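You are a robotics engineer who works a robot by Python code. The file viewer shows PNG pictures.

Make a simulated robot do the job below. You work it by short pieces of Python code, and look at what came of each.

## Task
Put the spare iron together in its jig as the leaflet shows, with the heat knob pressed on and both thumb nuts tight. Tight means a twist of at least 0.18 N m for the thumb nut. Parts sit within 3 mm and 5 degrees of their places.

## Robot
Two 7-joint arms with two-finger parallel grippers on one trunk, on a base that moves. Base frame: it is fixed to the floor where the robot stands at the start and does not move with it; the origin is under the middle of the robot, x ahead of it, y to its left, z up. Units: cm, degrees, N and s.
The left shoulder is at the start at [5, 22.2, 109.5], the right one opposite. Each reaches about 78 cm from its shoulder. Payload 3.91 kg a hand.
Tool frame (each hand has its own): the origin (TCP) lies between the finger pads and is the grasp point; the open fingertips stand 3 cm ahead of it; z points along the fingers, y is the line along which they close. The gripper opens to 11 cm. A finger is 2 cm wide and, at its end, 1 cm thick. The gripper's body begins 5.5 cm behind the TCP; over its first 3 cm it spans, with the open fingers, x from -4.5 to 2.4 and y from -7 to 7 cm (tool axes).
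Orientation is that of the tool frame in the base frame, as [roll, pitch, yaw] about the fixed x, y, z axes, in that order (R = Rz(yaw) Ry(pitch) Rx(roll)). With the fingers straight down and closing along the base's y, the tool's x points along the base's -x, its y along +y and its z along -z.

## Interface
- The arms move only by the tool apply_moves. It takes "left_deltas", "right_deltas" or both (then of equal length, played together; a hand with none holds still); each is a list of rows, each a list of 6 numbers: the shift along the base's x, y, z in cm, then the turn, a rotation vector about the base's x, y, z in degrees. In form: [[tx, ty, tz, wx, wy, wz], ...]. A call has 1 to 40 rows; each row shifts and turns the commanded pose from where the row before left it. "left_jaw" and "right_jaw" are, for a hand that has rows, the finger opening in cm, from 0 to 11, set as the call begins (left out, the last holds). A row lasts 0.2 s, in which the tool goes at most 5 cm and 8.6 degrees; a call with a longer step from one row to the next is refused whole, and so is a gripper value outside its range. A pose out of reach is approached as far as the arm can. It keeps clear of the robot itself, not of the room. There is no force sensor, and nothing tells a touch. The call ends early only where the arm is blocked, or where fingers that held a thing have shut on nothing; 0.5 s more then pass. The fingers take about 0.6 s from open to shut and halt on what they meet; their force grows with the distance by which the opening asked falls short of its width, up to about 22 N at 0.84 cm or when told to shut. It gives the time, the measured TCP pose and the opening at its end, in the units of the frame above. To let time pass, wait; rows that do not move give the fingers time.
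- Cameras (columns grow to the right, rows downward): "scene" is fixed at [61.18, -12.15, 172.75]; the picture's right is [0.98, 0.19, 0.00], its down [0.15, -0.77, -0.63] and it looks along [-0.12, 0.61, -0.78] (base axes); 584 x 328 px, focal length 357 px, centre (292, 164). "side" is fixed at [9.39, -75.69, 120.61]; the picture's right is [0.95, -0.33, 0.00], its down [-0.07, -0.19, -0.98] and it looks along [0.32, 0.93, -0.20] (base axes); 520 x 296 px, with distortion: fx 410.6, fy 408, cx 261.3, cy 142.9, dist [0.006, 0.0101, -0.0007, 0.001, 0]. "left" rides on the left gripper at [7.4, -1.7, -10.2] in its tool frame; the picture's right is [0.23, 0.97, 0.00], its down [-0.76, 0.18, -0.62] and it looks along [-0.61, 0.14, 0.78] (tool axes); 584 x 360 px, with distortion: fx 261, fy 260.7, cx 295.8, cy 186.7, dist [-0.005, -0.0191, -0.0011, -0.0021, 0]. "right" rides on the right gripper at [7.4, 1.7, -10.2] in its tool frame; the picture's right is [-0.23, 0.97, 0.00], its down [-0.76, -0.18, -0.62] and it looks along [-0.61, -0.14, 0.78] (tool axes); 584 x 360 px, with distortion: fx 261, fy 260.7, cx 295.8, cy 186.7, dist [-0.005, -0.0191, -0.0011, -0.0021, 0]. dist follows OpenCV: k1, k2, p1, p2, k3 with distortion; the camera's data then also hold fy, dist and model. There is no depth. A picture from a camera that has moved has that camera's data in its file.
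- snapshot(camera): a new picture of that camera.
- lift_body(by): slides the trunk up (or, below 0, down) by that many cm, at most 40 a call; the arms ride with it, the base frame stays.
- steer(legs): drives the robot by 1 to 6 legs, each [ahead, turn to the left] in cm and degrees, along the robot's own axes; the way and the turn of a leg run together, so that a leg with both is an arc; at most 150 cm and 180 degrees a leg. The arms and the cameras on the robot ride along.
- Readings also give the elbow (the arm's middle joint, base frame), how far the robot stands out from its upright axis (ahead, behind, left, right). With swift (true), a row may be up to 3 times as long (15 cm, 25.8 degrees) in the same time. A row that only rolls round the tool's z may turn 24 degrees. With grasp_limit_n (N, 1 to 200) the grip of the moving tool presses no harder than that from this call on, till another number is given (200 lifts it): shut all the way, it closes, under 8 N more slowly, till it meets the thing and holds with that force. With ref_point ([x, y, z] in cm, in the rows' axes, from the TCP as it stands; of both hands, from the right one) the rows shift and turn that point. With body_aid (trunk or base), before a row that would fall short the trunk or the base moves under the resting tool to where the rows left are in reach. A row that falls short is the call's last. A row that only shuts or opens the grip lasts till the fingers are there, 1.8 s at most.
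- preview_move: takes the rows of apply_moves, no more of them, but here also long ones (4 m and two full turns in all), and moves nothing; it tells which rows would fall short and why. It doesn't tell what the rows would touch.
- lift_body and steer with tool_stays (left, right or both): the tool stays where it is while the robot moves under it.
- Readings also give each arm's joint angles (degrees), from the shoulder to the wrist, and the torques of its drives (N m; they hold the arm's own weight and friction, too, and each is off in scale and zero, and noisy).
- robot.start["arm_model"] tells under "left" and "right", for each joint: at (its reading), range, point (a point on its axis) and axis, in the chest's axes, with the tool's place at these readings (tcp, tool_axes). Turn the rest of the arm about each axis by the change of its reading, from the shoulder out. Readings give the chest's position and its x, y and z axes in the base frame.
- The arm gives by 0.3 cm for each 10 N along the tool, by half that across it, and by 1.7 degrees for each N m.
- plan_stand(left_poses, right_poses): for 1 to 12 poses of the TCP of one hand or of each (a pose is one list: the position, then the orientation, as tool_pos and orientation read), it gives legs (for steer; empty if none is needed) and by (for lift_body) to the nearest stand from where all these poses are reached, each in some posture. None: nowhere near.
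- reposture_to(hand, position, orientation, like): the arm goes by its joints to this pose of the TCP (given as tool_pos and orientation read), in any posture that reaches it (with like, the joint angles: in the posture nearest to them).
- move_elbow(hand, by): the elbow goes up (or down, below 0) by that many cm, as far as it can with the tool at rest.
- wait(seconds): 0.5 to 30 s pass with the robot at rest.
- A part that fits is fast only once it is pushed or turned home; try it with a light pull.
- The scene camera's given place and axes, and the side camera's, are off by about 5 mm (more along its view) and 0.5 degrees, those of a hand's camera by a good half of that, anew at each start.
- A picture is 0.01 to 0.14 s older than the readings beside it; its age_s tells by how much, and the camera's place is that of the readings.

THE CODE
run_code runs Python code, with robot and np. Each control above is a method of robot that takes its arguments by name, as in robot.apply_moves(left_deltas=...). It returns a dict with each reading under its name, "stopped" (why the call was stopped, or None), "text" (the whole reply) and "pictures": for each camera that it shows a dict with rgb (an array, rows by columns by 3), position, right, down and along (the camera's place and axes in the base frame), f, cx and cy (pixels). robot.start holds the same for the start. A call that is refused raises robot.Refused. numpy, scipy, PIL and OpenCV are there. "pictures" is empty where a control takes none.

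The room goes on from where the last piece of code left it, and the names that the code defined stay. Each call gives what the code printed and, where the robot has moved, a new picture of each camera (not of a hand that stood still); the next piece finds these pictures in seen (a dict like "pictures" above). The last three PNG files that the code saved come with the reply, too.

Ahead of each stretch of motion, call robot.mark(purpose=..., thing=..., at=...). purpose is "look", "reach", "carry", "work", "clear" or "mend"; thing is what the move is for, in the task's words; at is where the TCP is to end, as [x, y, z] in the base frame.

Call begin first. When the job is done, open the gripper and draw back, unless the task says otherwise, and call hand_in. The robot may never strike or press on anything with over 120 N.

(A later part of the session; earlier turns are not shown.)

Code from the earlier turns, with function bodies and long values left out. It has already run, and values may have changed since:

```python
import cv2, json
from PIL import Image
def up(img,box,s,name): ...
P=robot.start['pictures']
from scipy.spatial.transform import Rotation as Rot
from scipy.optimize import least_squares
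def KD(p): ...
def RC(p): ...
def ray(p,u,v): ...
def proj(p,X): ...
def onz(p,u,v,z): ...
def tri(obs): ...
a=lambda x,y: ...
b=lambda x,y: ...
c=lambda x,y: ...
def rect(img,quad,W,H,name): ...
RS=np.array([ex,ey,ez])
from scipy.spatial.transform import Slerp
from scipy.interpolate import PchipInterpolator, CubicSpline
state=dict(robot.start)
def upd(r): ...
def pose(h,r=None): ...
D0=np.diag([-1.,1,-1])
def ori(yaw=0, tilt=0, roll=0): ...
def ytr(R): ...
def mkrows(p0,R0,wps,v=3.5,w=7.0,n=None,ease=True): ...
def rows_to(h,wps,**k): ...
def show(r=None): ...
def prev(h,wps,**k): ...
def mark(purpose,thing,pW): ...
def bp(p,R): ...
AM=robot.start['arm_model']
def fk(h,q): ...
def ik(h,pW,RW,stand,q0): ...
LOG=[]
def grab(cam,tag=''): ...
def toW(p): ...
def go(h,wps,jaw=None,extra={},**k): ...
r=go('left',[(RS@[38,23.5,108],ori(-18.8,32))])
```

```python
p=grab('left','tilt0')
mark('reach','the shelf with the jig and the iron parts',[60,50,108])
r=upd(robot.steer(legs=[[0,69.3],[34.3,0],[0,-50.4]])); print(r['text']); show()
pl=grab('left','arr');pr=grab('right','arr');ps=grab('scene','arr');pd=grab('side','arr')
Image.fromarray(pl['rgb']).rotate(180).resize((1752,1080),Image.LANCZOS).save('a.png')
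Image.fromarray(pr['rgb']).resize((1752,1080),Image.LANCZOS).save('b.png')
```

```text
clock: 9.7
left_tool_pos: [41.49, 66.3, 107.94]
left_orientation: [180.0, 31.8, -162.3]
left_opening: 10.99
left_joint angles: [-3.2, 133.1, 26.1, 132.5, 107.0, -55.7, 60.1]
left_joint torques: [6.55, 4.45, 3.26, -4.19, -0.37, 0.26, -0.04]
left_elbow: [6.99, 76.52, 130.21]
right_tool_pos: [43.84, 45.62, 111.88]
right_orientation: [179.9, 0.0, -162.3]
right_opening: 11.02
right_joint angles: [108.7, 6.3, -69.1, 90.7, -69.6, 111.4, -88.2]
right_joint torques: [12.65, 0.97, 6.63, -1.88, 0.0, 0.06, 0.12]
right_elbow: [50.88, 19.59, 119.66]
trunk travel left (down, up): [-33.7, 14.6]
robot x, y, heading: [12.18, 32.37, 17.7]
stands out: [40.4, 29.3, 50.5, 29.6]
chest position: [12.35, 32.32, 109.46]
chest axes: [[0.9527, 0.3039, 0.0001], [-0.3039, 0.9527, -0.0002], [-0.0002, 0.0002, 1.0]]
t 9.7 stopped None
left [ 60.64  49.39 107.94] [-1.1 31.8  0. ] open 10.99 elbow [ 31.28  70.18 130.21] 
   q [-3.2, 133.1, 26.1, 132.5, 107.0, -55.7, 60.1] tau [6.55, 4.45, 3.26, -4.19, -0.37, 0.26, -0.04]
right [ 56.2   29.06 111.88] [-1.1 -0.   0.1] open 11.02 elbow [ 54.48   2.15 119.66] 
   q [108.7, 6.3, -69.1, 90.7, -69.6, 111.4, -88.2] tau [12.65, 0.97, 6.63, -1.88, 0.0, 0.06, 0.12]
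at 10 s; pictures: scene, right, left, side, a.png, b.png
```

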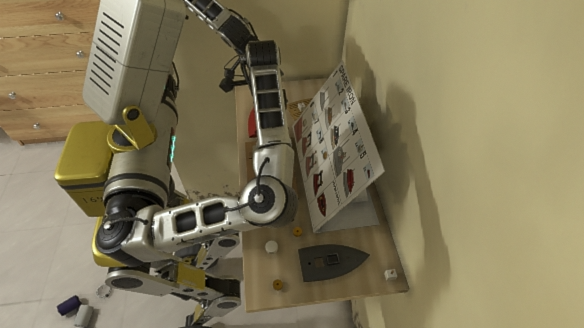

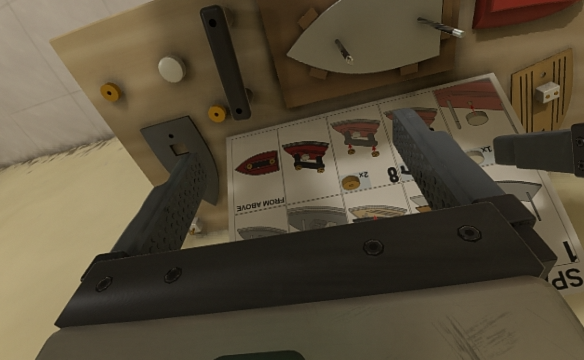

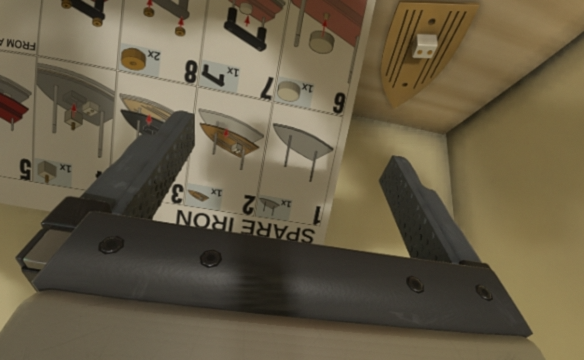

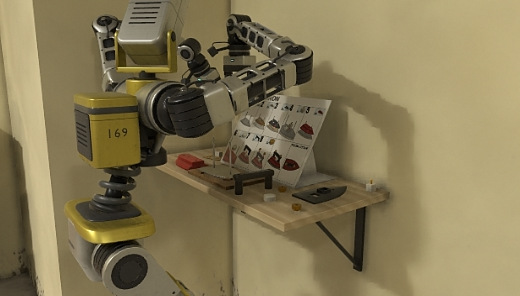

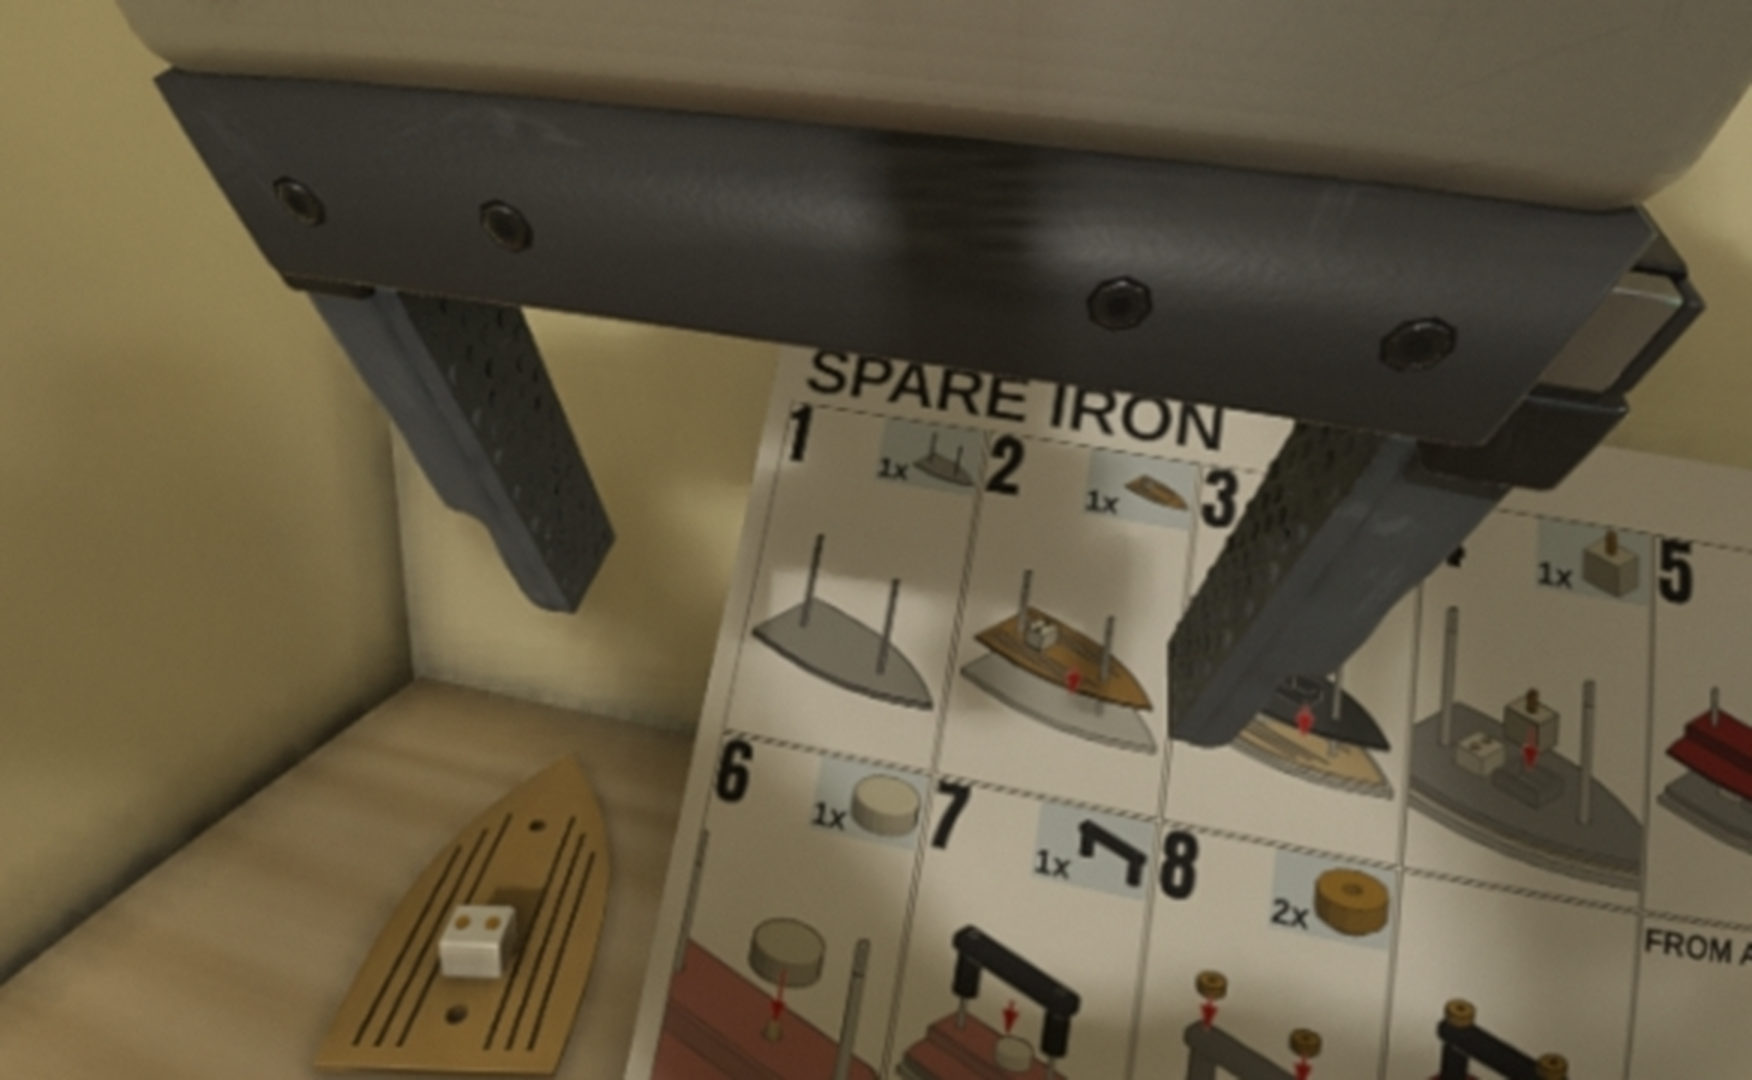

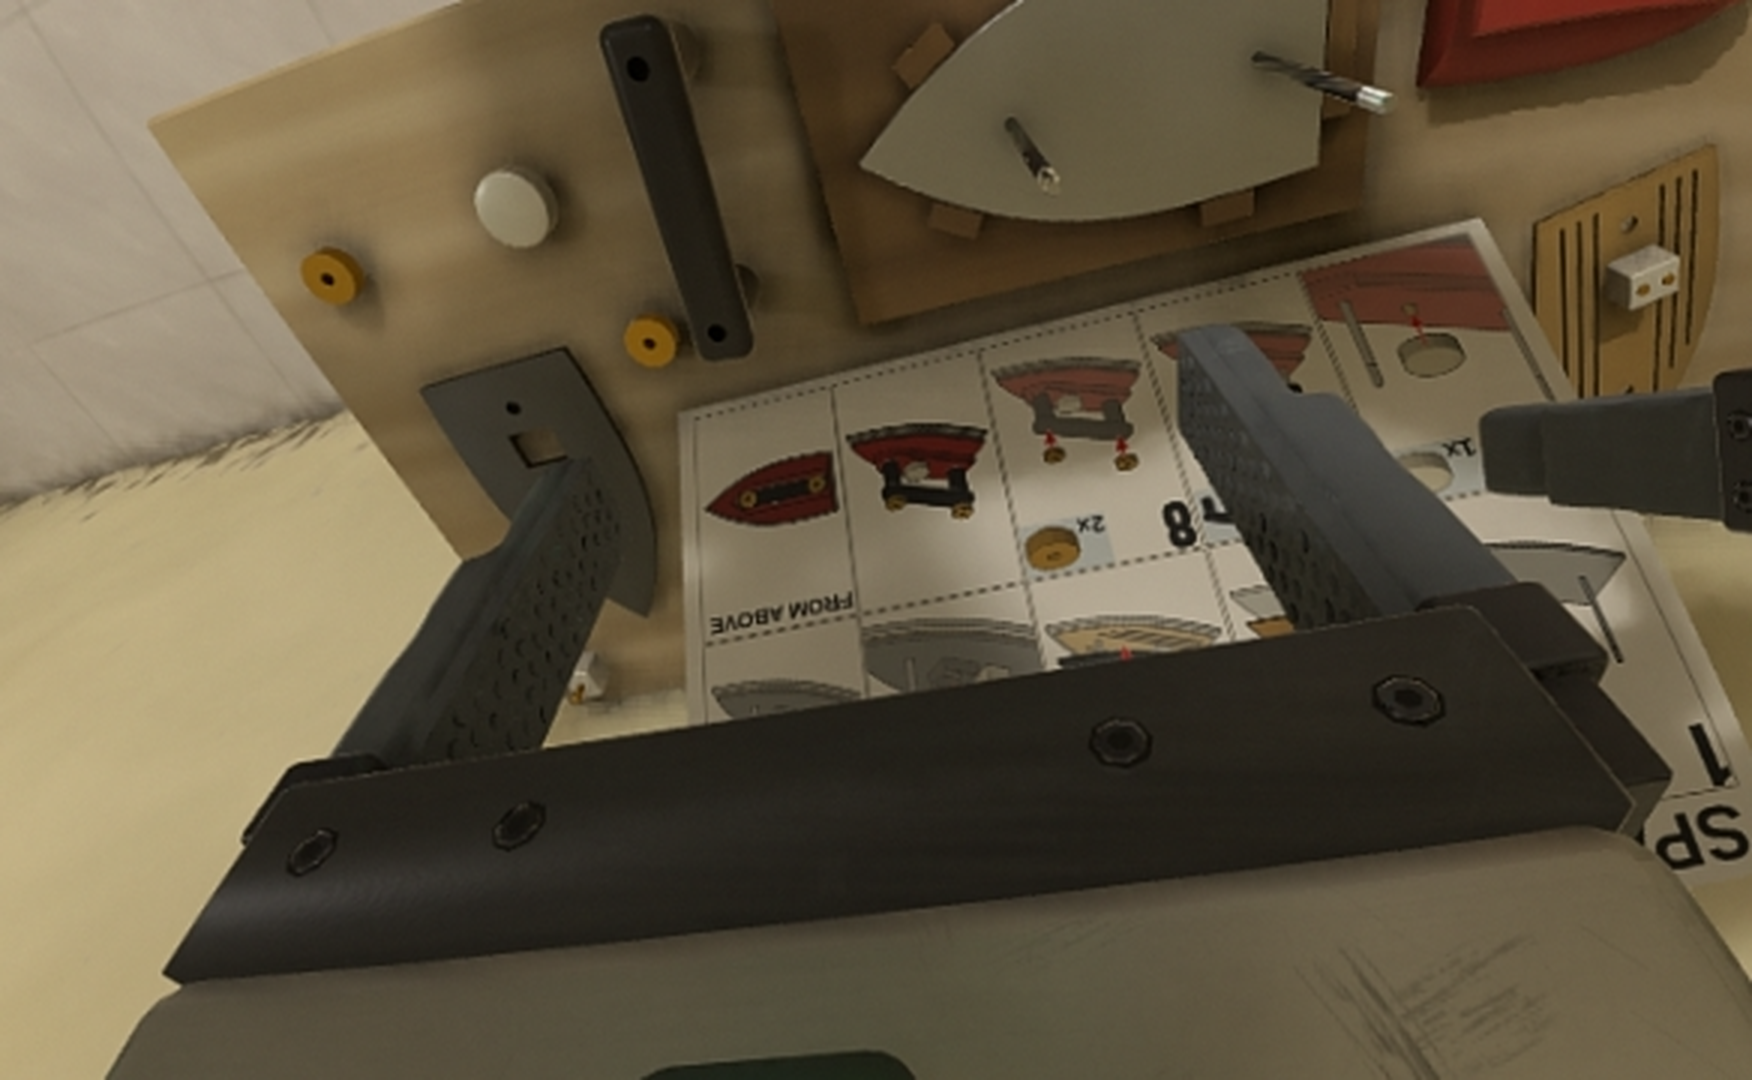

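```python
from PIL import ImageDraw
def crop(p,u,v,hw=14,s=10,marks=(),gain=1.0,cross=True):
    n=2*hw*s
    M=np.array([[1/s,0,u-hw+.5/s],[0,1/s,v-hw+.5/s]])
    im=cv2.warpAffine(np.asarray(p['rgb']).astype(np.uint8),M,(n,n),flags=cv2.INTER_CUBIC|cv2.WARP_INVERSE_MAP)
    im=Image.fromarray(np.clip(im.astype(float)*gain,0,255).astype(np.uint8));d=ImageDraw.Draw(im)
    for (mu,mv) in ([(u,v)] if cross else [])+list(marks):
        x=(mu-u+hw)*s;y=(mv-v+hw)*s
        d.line([x-4,y,x+4,y],fill=(0,255,0));d.line([x,y-4,x,y+4],fill=(0,255,0))
    return im
def montage(items,name,cols=6,hw=12,s=10,gain=1.3):
    n=2*hw*s;rows=(len(items)+cols-1)//cols
    M=Image.new('RGB',(cols*n,rows*n))
    for k,it in enumerate(items):
        lab,p,u,v=it[:4]
        im=crop(p,u,v,hw,s,it[4] if len(it)>4 else (),gain);d=ImageDraw.Draw(im);d.text((3,3),lab,fill=(0,255,255));d.rectangle([0,0,n-1,n-1],outline=(0,0,0))
        M.paste(im,((k%cols)*n,(k//cols)*n))
    M.save(name)
def blob(p,u,v,hw=6,sign=-1,ch=None):
    s=8;n=2*hw*s
    M=np.array([[1/s,0,u-hw+.5/s],[0,1/s,v-hw+.5/s]])
    g=np.asarray(p['rgb']).astype(np.float32); g=g.mean(2) if ch is None else g@np.float32(ch)
    im=cv2.warpAffine(g,M,(n,n),flags=cv2.INTER_CUBIC|cv2.WARP_INVERSE_MAP)*sign
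    yy,xx=np.mgrid[:n,:n];rr=np.hypot(xx-n/2,yy-n/2)/s
    pk=np.percentile(im[rr<max(1.5,hw*.3)],85);bg=np.median(im[(rr>hw*.75)&(rr<hw)])
    m=((im>(pk+bg)/2)&(rr<hw)).astype(np.uint8);k,lab,st,cen=cv2.connectedComponentsWithStats(m)
    j=1+np.argmin(np.hypot(cen[1:,0]-n/2,cen[1:,1]-n/2)+1e3*(st[1:,4]<40))
    return cen[j,0]/s+u-hw+.5/s,cen[j,1]/s+v-hw+.5/s
OBS={}
def ob(n,i,u,v,w=1.): OBS.setdefault(n,{})[i]=(float(u),float(v),w)
e3=lambda x,y:(x/3-.5,y/3-.5)
f3=lambda x,y:(583.5-x/3,359.5-y/3)
r5=lambda x,y:(420+x/5-.5,y/5-.5)
def obb(n,i,uv,hw=5,**k): ob(n,i,*blob(LOG[i],*uv,hw,**k))
obb('nut1',0,a(388,905)[1:],3);obb('nut1',2,c(410,402)[1:],4);obb('nut1',3,r5(421,672),4);obb('nut1',4,(365,71),4);obb('nut1',6,e3(650,343),4)
obb('nut2',0,a(288,1170)[1:],3);obb('nut2',2,c(130,322)[1:],4);obb('nut2',4,(257,29),5);obb('nut2',6,e3(327,279),4)
obb('h1',0,a(166,792)[1:],3);obb('h1',2,c(442,248)[1:]);obb('h1',3,r5(725,290));obb('h1',4,(444,16),7);obb('h1',6,e3(638,68),7)
obb('h2',0,a(353,787)[1:],3);obb('h2',2,c(475,426)[1:],4);obb('h2',3,r5(691,633),4);obb('h2',4,(404,90),5);obb('h2',6,e3(716,333))
for n,A,C in[('red1',(202,279),(1331,237)),('red2',(204,320),(1252,240)),('red3',(206,383),(1133,245))]:
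    obb(n,0,a(*A)[1:],3,ch=[1,0,0]);obb(n,2,c(*C)[1:],5,ch=[1,0,0])
obb('dh1',0,a(447,1067)[1:],3);obb('dh1',6,e3(513,407),5);obb('dh1',4,(303,75),5)
ob('eh1',2,*c(1199,406)[1:]);ob('eh1',5,*f3(456,1015));ob('eh1',6,*e3(1629,223))
ob('eh2',2,*c(1188,517)[1:]);ob('eh2',5,*f3(538,825))
for n,C,F,E in[('t1',(1201,457),(492,923),(1644,289)),('t2',(1220,453),(463,922),(1669,279))]:
    obb(n,2,c(*C)[1:],3,ch=[0,0,1]);obb(n,5,f3(*F),4,ch=[0,0,1]);obb(n,6,e3(*E),4,ch=[0,0,1])
ob('tip',0,*a(266,720)[1:]);ob('tip',2,*c(609,305)[1:]);ob('tip',4,483,40);ob('tip',6,*e3(860,164))
ob('corner',0,*a(130,1305)[1:]);ob('corner',1,*b(748,803)[1:]);ob('corner',2,74,96);ob('corner',3,359,106);ob('corner',6,*e3(150,125))
ob('leafBR',0,*a(470,910)[1:]);ob('leafBR',1,*b(808,588)[1:]);ob('leafBR',2,*c(425,450)[1:]);ob('leafBR',3,*r5(405,767));ob('leafBR',4,358,89);ob('leafBR',6,*e3(680,411))
ob('leafBL',0,*a(362,380)[1:]);ob('leafBL',1,*b(364,432)[1:]);ob('leafBL',2,*c(1083,393)[1:]);ob('leafBL',6,*e3(1480,219))
ob('dc1',0,*a(392,998)[1:]);ob('dc1',1,*b(795,630)[1:]);ob('dc1',3,*r5(247,714));ob('dc1',4,331,63);ob('dc1',6,*e3(565,349))
ob('dc2',0,*a(420,1158)[1:]);ob('dc2',1,*b(930,681)[1:]);ob('dc2',4,271,65);ob('dc2',6,*e3(421,389))
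ob('dtip',0,*a(750,1024)[1:]);ob('dtip',1,*b(1121,579)[1:]);ob('dtip',4,311,134);ob('dtip',6,*e3(645,617))
ob('FT',0,*a(246,520)[1:]);ob('FT',1,*b(421,313)[1:]);ob('FT',2,*c(752,412)[1:]);ob('FT',4,569,122);ob('FT',6,*e3(1048,181))
ob('FB',0,*a(254,628)[1:]);ob('FB',1,*b(424,503)[1:]);ob('FB',2,*c(733,296)[1:]);ob('FB',4,545,43);ob('FB',6,*e3(1012,124))
ob('RT',0,*a(231,390)[1:]);ob('RT',6,*e3(1384,102))
ob('RB',0,*a(243,505)[1:]);ob('RB',1,*b(326,465)[1:]);ob('RB',2,*c(926,280)[1:]);ob('RB',6,*e3(1258,58))
def showobs(names,name,**k):
    montage([(f'{n} {i}',LOG[i],u,v) for n in names for i,(u,v,w) in OBS[n].items()],name,**k)
showobs(['nut1','nut2','h1','h2','red1','red2','red3','dh1','eh1','eh2','t1','t2'],'a.png',cols=8,hw=10)
showobs(['tip','corner','leafBR','leafBL','dc1','dc2','dtip'],'b.png',cols=8,hw=10)
showobs(['FT','FB','RT','RB'],'c.png',cols=8,hw=10)
```

```text
at 10 s; pictures: a.png, b.png, c.png
```

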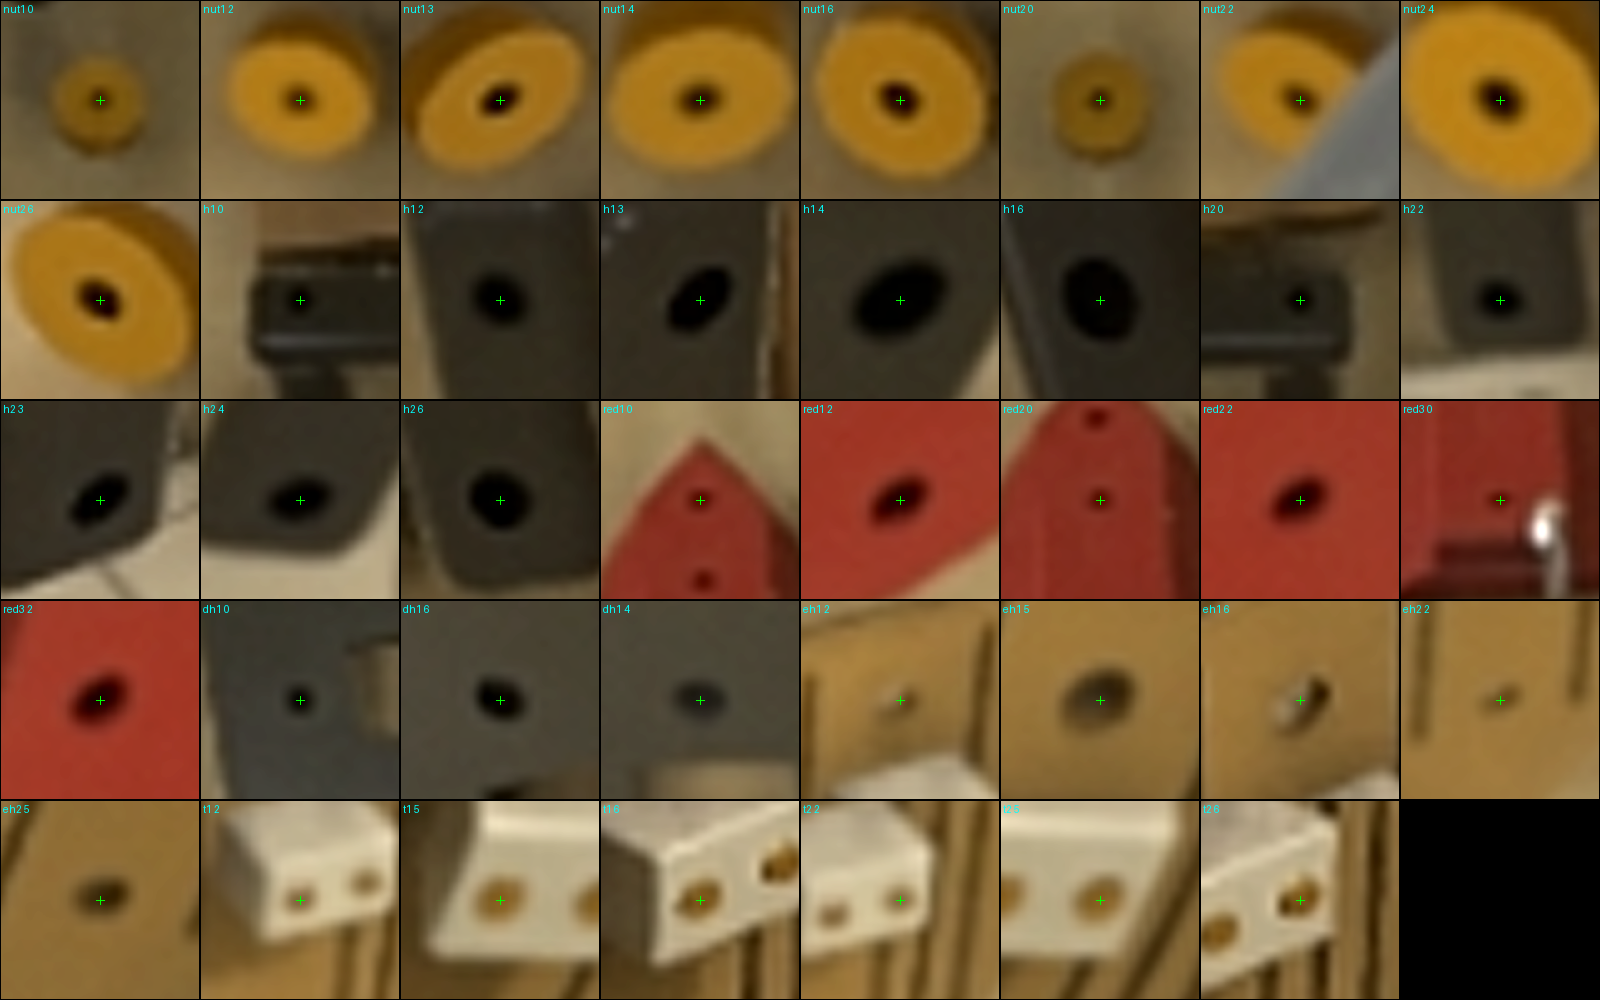

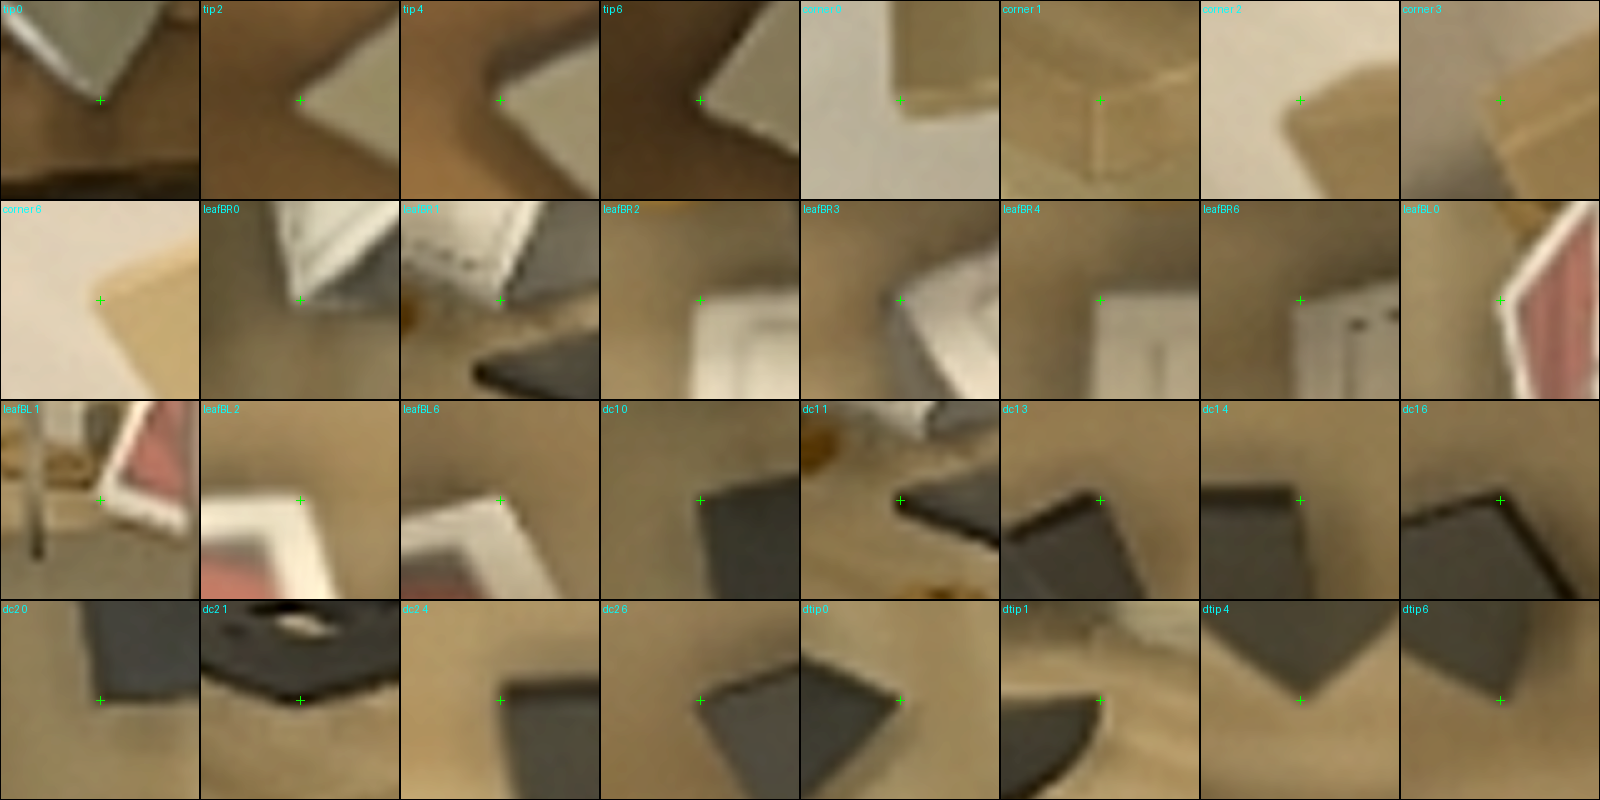

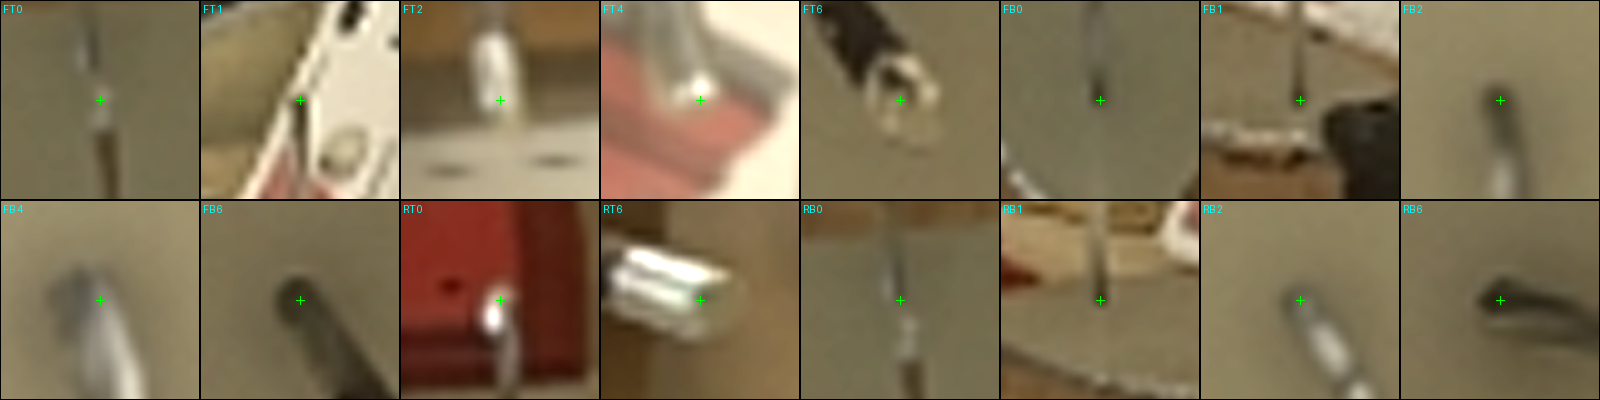

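```python
def nud(n,i,du,dv,w=None):
    u,v,w0=OBS[n][i];OBS[n][i]=(u+du,v+dv,w or w0)
nud('corner',0,-.5,-.7);nud('corner',1,-.4,0);nud('corner',2,-1.8,2.2);nud('corner',3,0.3,4.5);nud('corner',6,-1,-.2)
nud('dc1',3,0.2,.6);nud('dc1',4,-.2,.6);nud('dc1',6,-.2,.3);nud('dc2',0,0,-.5);nud('dc2',1,0,-.6);nud('dc1',1,-.5,0)
nud('FT',6,.8,1.5);nud('FT',2,.3,1.2);nud('FT',4,-.7,-.8);nud('FB',4,-1.8,0);nud('RT',6,1.2,.5);nud('RB',6,0,.4);nud('RB',2,.3,.5)
for n in['tip','corner','leafBR','leafBL','dc1','dc2','dtip','FT','FB','RT','RB','eh1','eh2']:
    for i in OBS[n]: nud(n,i,0,0,.4)
CAMS=['scene','side','left','right']
CAL={k:np.zeros(6) for k in CAMS};PT={};PN={};DRV=np.zeros(3)
def corr(p,cal=None,pn=None,drv=None):
    cal=CAL[p['cam']] if cal is None else cal
    if '_R' not in p: p['_R']=RC(p)
    R=p['_R'];o=p['position']+R.T@cal[:3];R=Rot.from_rotvec(np.radians(cal[3:])).as_matrix()@R
    if 'tp' in p:
        pn=PN.get(p['i'],np.zeros(6)) if pn is None else pn
        Q=Rot.from_rotvec(np.radians(pn[3:])).as_matrix();o=p['tp']+pn[:3]+Q@(o-p['tp']);R=R@Q.T
        if p['i']<5:
            d=DRV if drv is None else drv
            Q=Rot.from_euler('z',d[2],degrees=True).as_matrix();o=Q@o+[d[0],d[1],0];R=R@Q.T
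    q=dict(p);q.pop('_R');q['position']=o;q['right'],q['down'],q['along']=R;return q
def fproj(q,X):
    c=(np.atleast_2d(X)-q['position'])@np.array([q['right'],q['down'],q['along']]).T
    x=c[:,0]/c[:,2];y=c[:,1]/c[:,2];k1,k2,p1,p2,k3=q.get('dist',np.zeros(5));r2=x*x+y*y;g=1+k1*r2+k2*r2*r2
    return np.stack([q['f']*(x*g+2*p1*x*y+p2*(r2+2*x*x))+q['cx'],q.get('fy',q['f'])*(y*g+p1*(r2+2*y*y)+2*p2*x*y)+q['cy']],1)
CONS=[lambda T:(T['FT'][:2]-T['FB'][:2])/.01,lambda T:(T['RT'][:2]-T['RB'][:2])/.01,lambda T:[(T['RT'][2]-T['FT'][2])/.01,(T['RB'][2]-T['FB'][2])/.01,(T['h1'][2]-T['h2'][2])/.01,(T['nut1'][2]-T['nut2'][2])/.01,(T['red1'][2]-T['red2'][2])/.01,(T['red1'][2]-T['red3'][2])/.01,(T['eh1'][2]-T['eh2'][2])/.01,(T['t1'][2]-T['t2'][2])/.01]]
def BA(verbose=True,spx=.25,sdrv=.15,sp=.04,sr=.08):
    global DRV,COV
    names=[n for n in OBS if len(OBS[n])>=2];pics=sorted({i for n in names for i in OBS[n]});hp=[i for i in pics if 'tp' in LOG[i]]
    for n in names:
        if n not in PT: PT[n]=tri([(corr(LOG[i]),u,v) for i,(u,v,w) in OBS[n].items()])[0]
    x0=np.concatenate([CAL[k] for k in CAMS]+[DRV]+[PN.get(i,np.zeros(6)) for i in hp]+[PT[n] for n in names])
    idx={i:[k for k,n in enumerate(names) if i in OBS[n]] for i in pics};uv={i:np.array([OBS[names[k]][i] for k in idx[i]]) for i in pics}
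    def un(x): return x[:24].reshape(4,6),x[24:27],x[27:27+6*len(hp)].reshape(-1,6),x[27+6*len(hp):].reshape(-1,3)
    def f(x,det=False):
        cal,d,pn,X=un(x);res=[];D={}
        for i in pics:
            q=corr(LOG[i],cal[CAMS.index(LOG[i]['cam'])],pn[hp.index(i)] if i in hp else None,d)
            e=fproj(q,X[idx[i]])-uv[i][:,:2];D[i]=e;res.append((e*uv[i][:,2:]/spx).ravel())
        if det: return D
        res+=[(cal[:2]/[.5,.5,.8,.5,.5,.5]).ravel(),(cal[2:]/[.25,.25,.35,.3,.3,.3]).ravel(),d/sdrv,(pn/[sp,sp,sp,sr,sr,sr]).ravel()]
        T=dict(zip(names,X));T['cal']=cal
        return np.concatenate(res+[np.ravel(c_(T)) for c_ in CONS])
    r=least_squares(f,x0,loss='soft_l1',f_scale=2.5)
    cal,DRV,pn,X=un(r.x);sd=un(np.sqrt(np.diag(np.linalg.inv(r.jac.T@r.jac))))
    for k,c_ in zip(CAMS,cal): CAL[k]=c_
    PN.update(zip(hp,pn));PT.update(zip(names,X))
    for k,c_,s_ in zip(CAMS,cal,sd[0]): print(k,c_,'+-',s_)
    print('drv',DRV,'cost',round(2*r.cost,1),'n',len(r.fun)-len(x0))
    for i,e in f(r.x,True).items():
        bad=[(names[idx[i][k]],np.round(e[k],1)) for k in range(len(e)) if np.linalg.norm(e[k])*uv[i][k,2]>.6]
        if verbose is True or bad or i>=pics[-1]-3: print(i,LOG[i]['cam'],'rms',round(float(np.sqrt((e**2).mean())),2),PN.get(i,''),bad)
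    for n,x_,s_ in zip(names,X,sd[3]):
        if verbose is True or n in verbose: print(n,x_,'+-',s_)
BA()
```

```text
scene [ 0.03  0.01 -0.68  0.52  0.26  0.22] +- [0.4  0.34 0.34 0.17 0.22 0.19]
side [ 0.01 -0.04 -0.13 -0.31  0.14  0.16] +- [0.39 0.41 0.58 0.19 0.17 0.28]
left [-0.1  -0.08 -0.19  0.04 -0.18 -0.23] +- [0.18 0.14 0.13 0.16 0.14 0.14]
right [ 0.06 -0.01 -0.36 -0.03  0.2   0.16] +- [0.18 0.14 0.16 0.16 0.12 0.12]
drv [-0.12 -0.04  0.02] cost 31.0 n 117
0 scene rms 0.27  []
1 side rms 0.18  []
2 left rms 0.19 [ 0.   -0.03  0.01 -0.03 -0.03 -0.05] []
3 right rms 0.15 [-0.02  0.01 -0.    0.    0.05  0.05] []
4 left rms 0.18 [ 0.01  0.01 -0.01  0.02  0.01  0.05] []
5 left rms 0.12 [-0.01  0.   -0.    0.    0.02  0.01] []
6 right rms 0.19 [ 0.02 -0.    0.01 -0.01 -0.04 -0.05] []
nut1 [61.39 14.74 83.71] +- [0.19 0.2  0.2 ]
nut2 [54.32  0.66 83.71] +- [0.2  0.21 0.2 ]
h1 [49.82 20.85 88.31] +- [0.17 0.18 0.19]
h2 [60.14 19.82 88.31] +- [0.18 0.19 0.19]
red1 [54.88 65.18 85.38] +- [0.19 0.29 0.33]
red2 [54.69 61.   85.38] +- [0.19 0.27 0.33]
red3 [54.44 54.85 85.38] +- [0.2  0.24 0.33]
dh1 [63.28  5.34 82.92] +- [0.2  0.21 0.21]
eh1 [67.35 63.67 82.89] +- [0.29 0.32 0.42]
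eh2 [77.4  66.26 82.89] +- [0.42 0.35 0.42]
t1 [70.09 63.77 84.79] +- [0.26 0.26 0.33]
t2 [69.79 64.92 84.78] +- [0.26 0.27 0.33]
tip [55.76 27.64 84.27] +- [0.18 0.19 0.24]
corner [45.86 -4.19 82.17] +- [0.2  0.22 0.21]
leafBR [65.84 14.23 82.86] +- [0.21 0.2  0.23]
leafBL [65.42 55.98 82.97] +- [0.23 0.27 0.36]
dc1 [60.89  9.78 82.71] +- [0.21 0.21 0.22]
dc2 [61.05  0.86 82.73] +- [0.22 0.22 0.22]
dtip [79.73  5.6  82.86] +- [0.26 0.23 0.25]
FT [55.78 34.38 95.15] +- [0.16 0.18 0.2 ]
FB [55.78 34.38 84.46] +- [0.16 0.18 0.23]
RT [55.85 44.73 95.15] +- [0.16 0.19 0.2 ]
RB [55.85 44.73 84.46] +- [0.16 0.19 0.23]
at 10 s; pictures: none, as the robot has not moved
```

```python
def big(p,name,s=3,rot=False,marks=(),gain=1.):
    im=Image.fromarray(np.clip(np.asarray(p['rgb'])*float(gain),0,255).astype(np.uint8));im=im.resize((im.width*s,im.height*s),Image.LANCZOS);d=ImageDraw.Draw(im)
    for u,v in marks:
        x=(u+.5)*s;y=(v+.5)*s;d.line([x-5,y,x+5,y],fill=(0,255,0));d.line([x,y-5,x,y+5],fill=(0,255,0))
    (im.rotate(180) if rot else im).save(name)
mark('reach','heating element',[70.3,64.45,86.2])
r=go('left',[([67,62,101],ori(10,10)),([70.3,64.45,92],ori(14.4,0))],jaw=5.0);show()
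pl=grab('left','hoverE');pr=grab('right','hoverE');print(pl['i'],pr['i'])
big(pl,'a.png',marks=fproj(corr(pl),[PT[n] for n in['eh1','eh2','t1','t2','leafBL']]))
big(pr,'b.png')
```

```text
t 12.0 stopped None
left [70.14 64.28 91.99] [14.5  0.3  0.3] open 4.97 elbow [ 44.37  69.73 122.62] 
   q [-46.2, 132.9, 23.1, 86.5, 123.2, -64.1, 30.1] tau [11.78, 6.18, 4.32, -3.45, 0.1, -0.15, -0.09]
right [ 56.19  29.02 111.89] [-1.1 -0.   0.1] open 11.02 elbow [ 54.48   2.15 119.66] 
   q [108.7, 6.2, -69.1, 90.7, -69.7, 111.4, -88.2] tau [11.71, 1.78, 6.46, -1.71, 0.03, -0.01, 0.11]
9 10
at 12 s; pictures: scene, left, side, a.png, b.png
```

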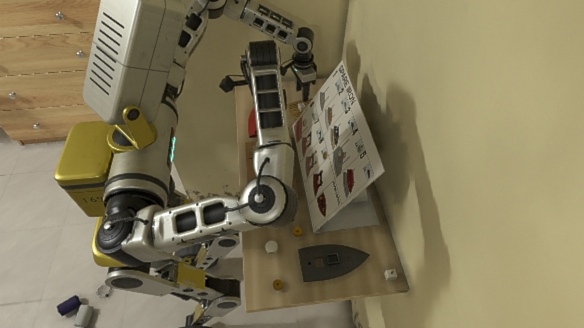

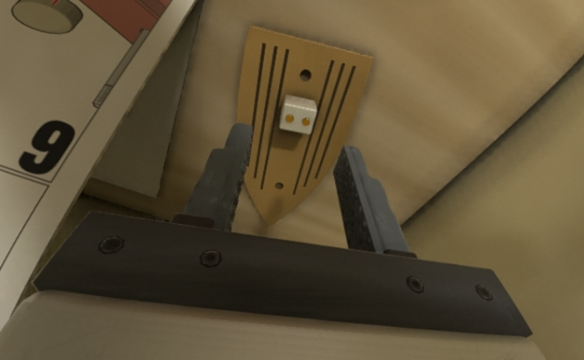

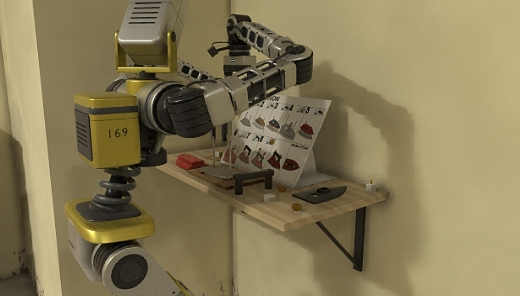

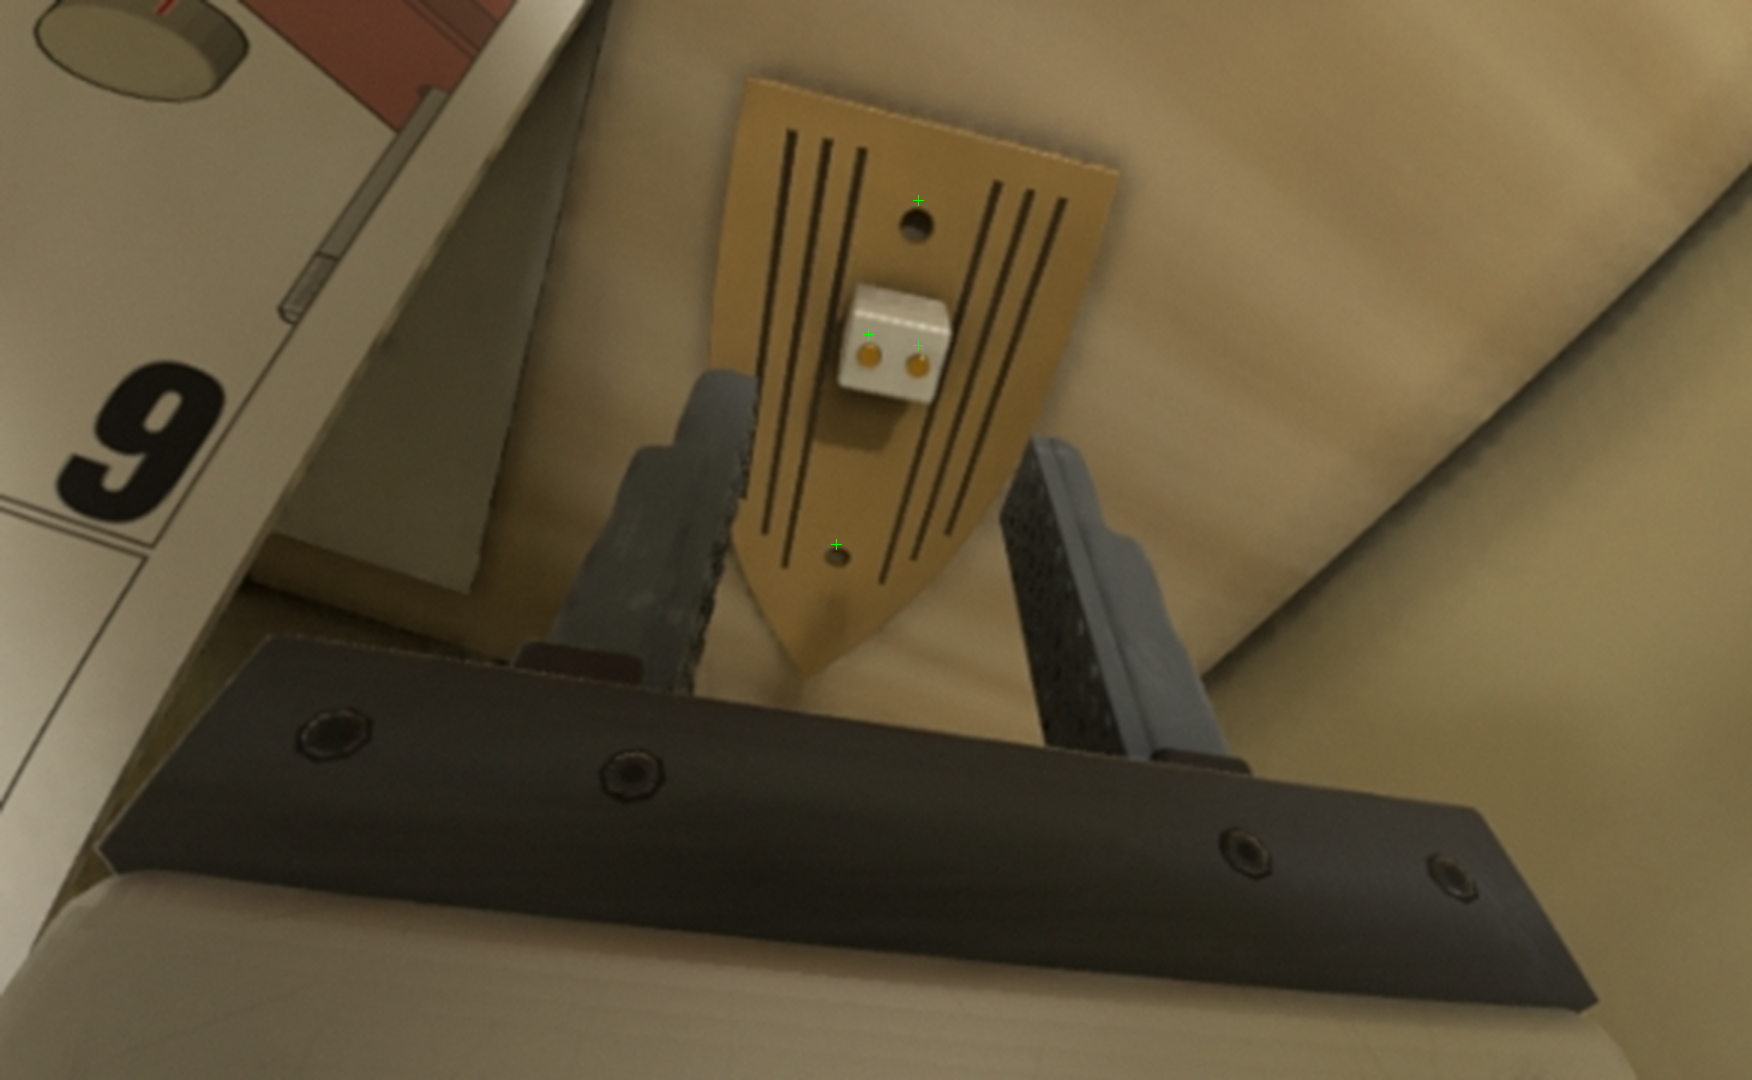

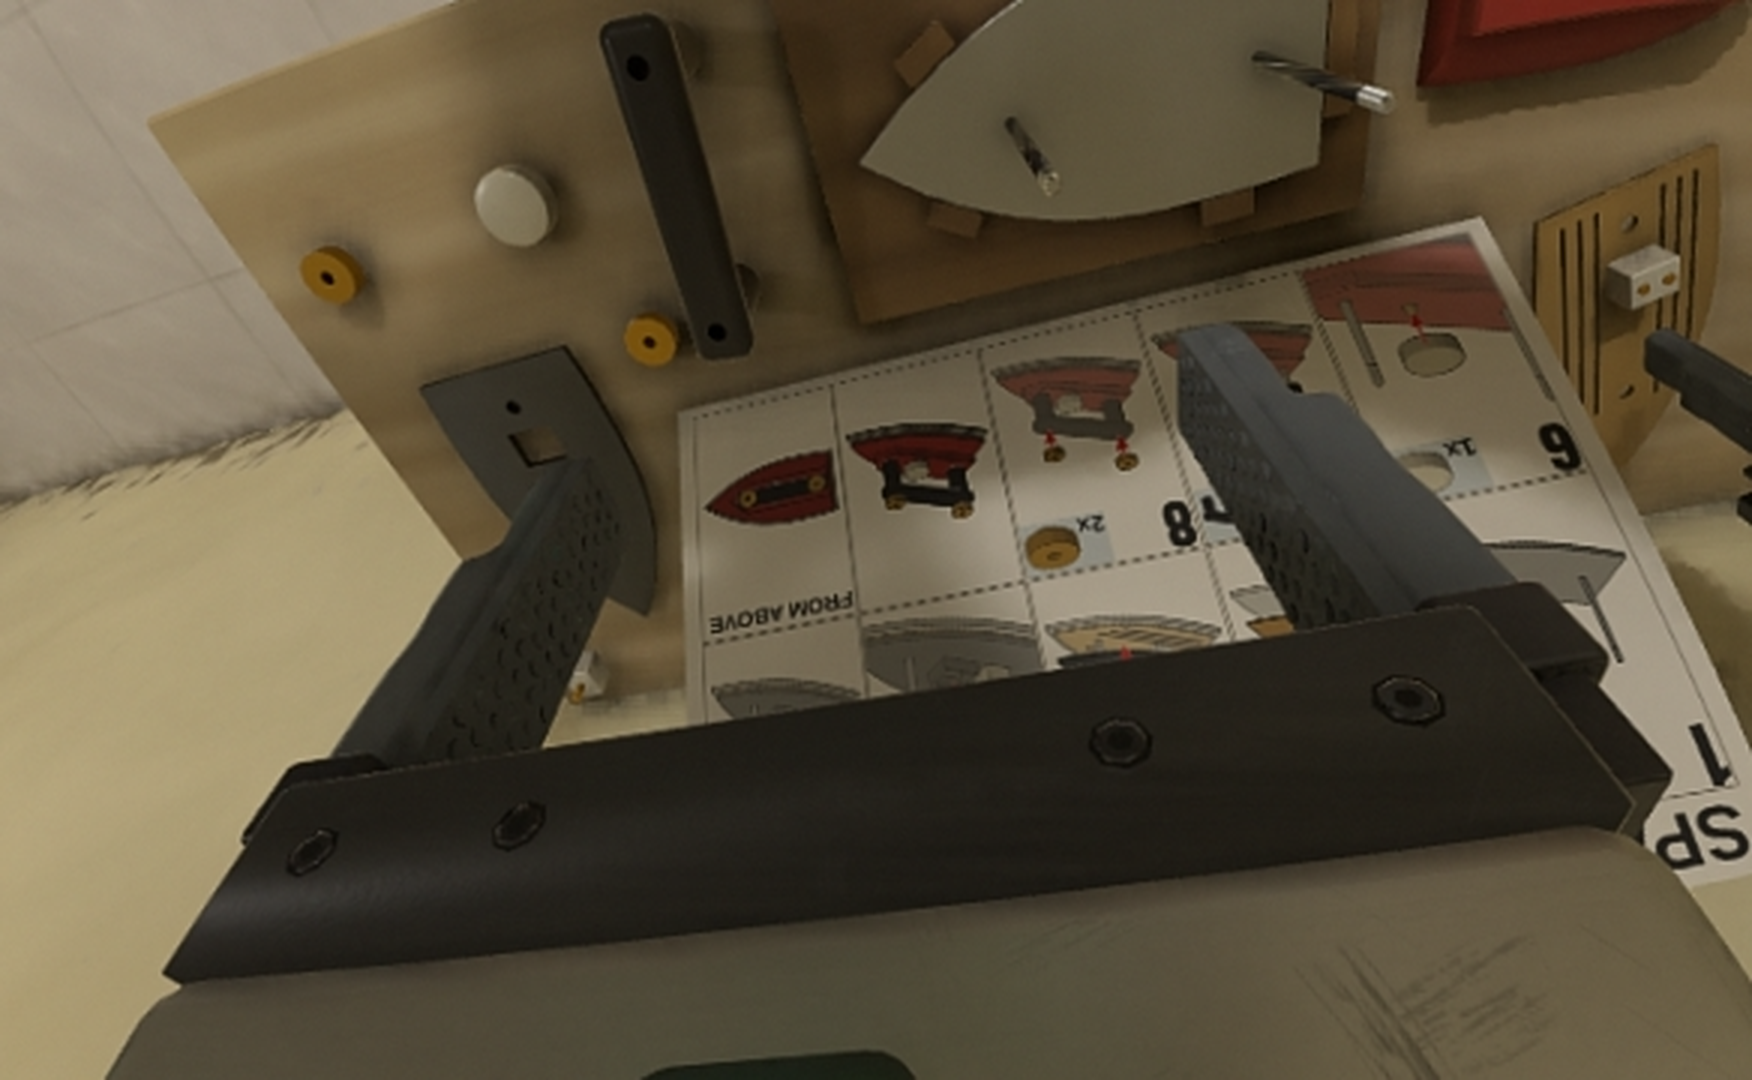

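```python
obb('eh1',9,e3(916,225),10,ch=[1,0,-1]);obb('eh2',9,e3(837,556),8,ch=[1,0,-1]);obb('t1',9,e3(869,355),7,ch=[0,0,1]);obb('t2',9,e3(917,365),7,ch=[0,0,1])
ob('eh2',6,*e3(1628,391),.4)
ob('ec1',9,*e3(748,79),.5);ob('ec2',9,*e3(1119,172),.5);ob('ec1',5,*f3(553,1073),.5);ob('ec2',5,*f3(314,1066),.5);ob('ec1',6,*e3(1535,224),.4);ob('ec2',6,*e3(1714,145),.4);ob('ec1',2,*c(1126,399)[1:],.4);ob('ec2',2,*c(1270,359)[1:],.4);ob('ec2',0,*a(331,273)[1:],.4)
showobs(['eh1','eh2','t1','t2','ec1','ec2'],'a.png',cols=8,hw=10)
BA(['eh1','eh2','t1','t2','FT','RT','FB']);BA(['eh1','eh2','t1','t2','FT','RT','FB','ec1','ec2'],sp=.1,sr=.2)
def tcam(p):  # the corrected camera in its own tool frame
    q=corr(p,pn=np.zeros(6),drv=np.zeros(3));q['position']=p['tR'].T@(q['position']-p['tp'])
    for k in('right','down','along'): q[k]=p['tR'].T@q[k]
    return q
it=[]
for i,op in[(5,10.99),(9,4.97),(6,11.02)]:
    q=tcam(LOG[i]);print(q['position'])
    for sg in(-1,1):
        m=fproj(q,[[x,sg*(op/2+y),z] for x in(1,-1) for y in (0,1) for z in(3,2,1,0)])
        it.append((str(i),LOG[i],*fproj(q,[0,sg*(op/2+.3),2.5])[0],m))
montage(it,'b.png',cols=4,hw=28,s=8,gain=1.6)
```

```text
scene [ 0.12 -0.05 -0.65  0.57  0.19  0.23] +- [0.39 0.33 0.33 0.17 0.21 0.19]
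side [ 0.02  0.01 -0.17 -0.26  0.08  0.25] +- [0.39 0.41 0.57 0.19 0.17 0.28]
left [ 0.06 -0.22 -0.02  0.24 -0.2  -0.2 ] +- [0.16 0.14 0.11 0.14 0.13 0.12]
right [ 0.18 -0.02 -0.2   0.07  0.19  0.12] +- [0.17 0.14 0.14 0.16 0.12 0.12]
drv [-0.17 -0.06 -0.01] cost 47.9 n 139
6 right rms 0.24 [ 0.04 -0.    0.01 -0.   -0.08 -0.09] []
9 left rms 0.12 [-0.03 -0.01 -0.02 -0.01  0.01  0.  ] []
eh1 [67.87 64.12 82.37] +- [0.15 0.17 0.19]
eh2 [77.99 66.79 82.37] +- [0.2  0.18 0.19]
t1 [70.63 64.24 84.26] +- [0.16 0.17 0.18]
t2 [70.31 65.4  84.26] +- [0.16 0.17 0.18]
FT [56.02 34.49 94.91] +- [0.13 0.18 0.17]
FB [56.02 34.49 84.2 ] +- [0.13 0.18 0.2 ]
RT [56.11 44.89 94.91] +- [0.13 0.18 0.17]
scene [ 0.12  0.03 -0.49  0.54  0.18  0.17] +- [0.39 0.35 0.38 0.17 0.21 0.2 ]
side [-0.01  0.    0.01 -0.25  0.06  0.17] +- [0.4  0.41 0.59 0.19 0.17 0.29]
left [-0.02 -0.18  0.03  0.09 -0.18 -0.21] +- [0.17 0.16 0.17 0.17 0.18 0.17]
right [ 0.11  0.01 -0.12 -0.02  0.15  0.06] +- [0.18 0.16 0.19 0.18 0.17 0.17]
drv [-0.07 -0.    0.  ] cost 35.2 n 139
6 right rms 0.22 [ 0.06  0.01  0.02 -0.04 -0.09 -0.12] []
9 left rms 0.08 [-0.05 -0.02 -0.05 -0.01 -0.01 -0.02] []
eh1 [67.89 64.02 82.41] +- [0.2  0.2  0.25]
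eh2 [77.95 66.66 82.41] +- [0.26 0.22 0.25]
t1 [70.63 64.13 84.3 ] +- [0.21 0.2  0.23]
t2 [70.32 65.29 84.3 ] +- [0.21 0.21 0.23]
FT [56.04 34.45 94.92] +- [0.17 0.19 0.2 ]
FB [56.04 34.45 84.22] +- [0.17 0.19 0.23]
RT [56.14 44.82 94.92] +- [0.17 0.2  0.2 ]
ec1 [66.96 59.33 82.19] +- [0.2  0.19 0.23]
ec2 [64.72 67.66 82.21] +- [0.2  0.21 0.24]
[  7.54  -1.95 -10.26]
[  7.3   -1.7  -10.15]
[  7.61   1.75 -10.35]
at 12 s; pictures: a.png, b.png
```

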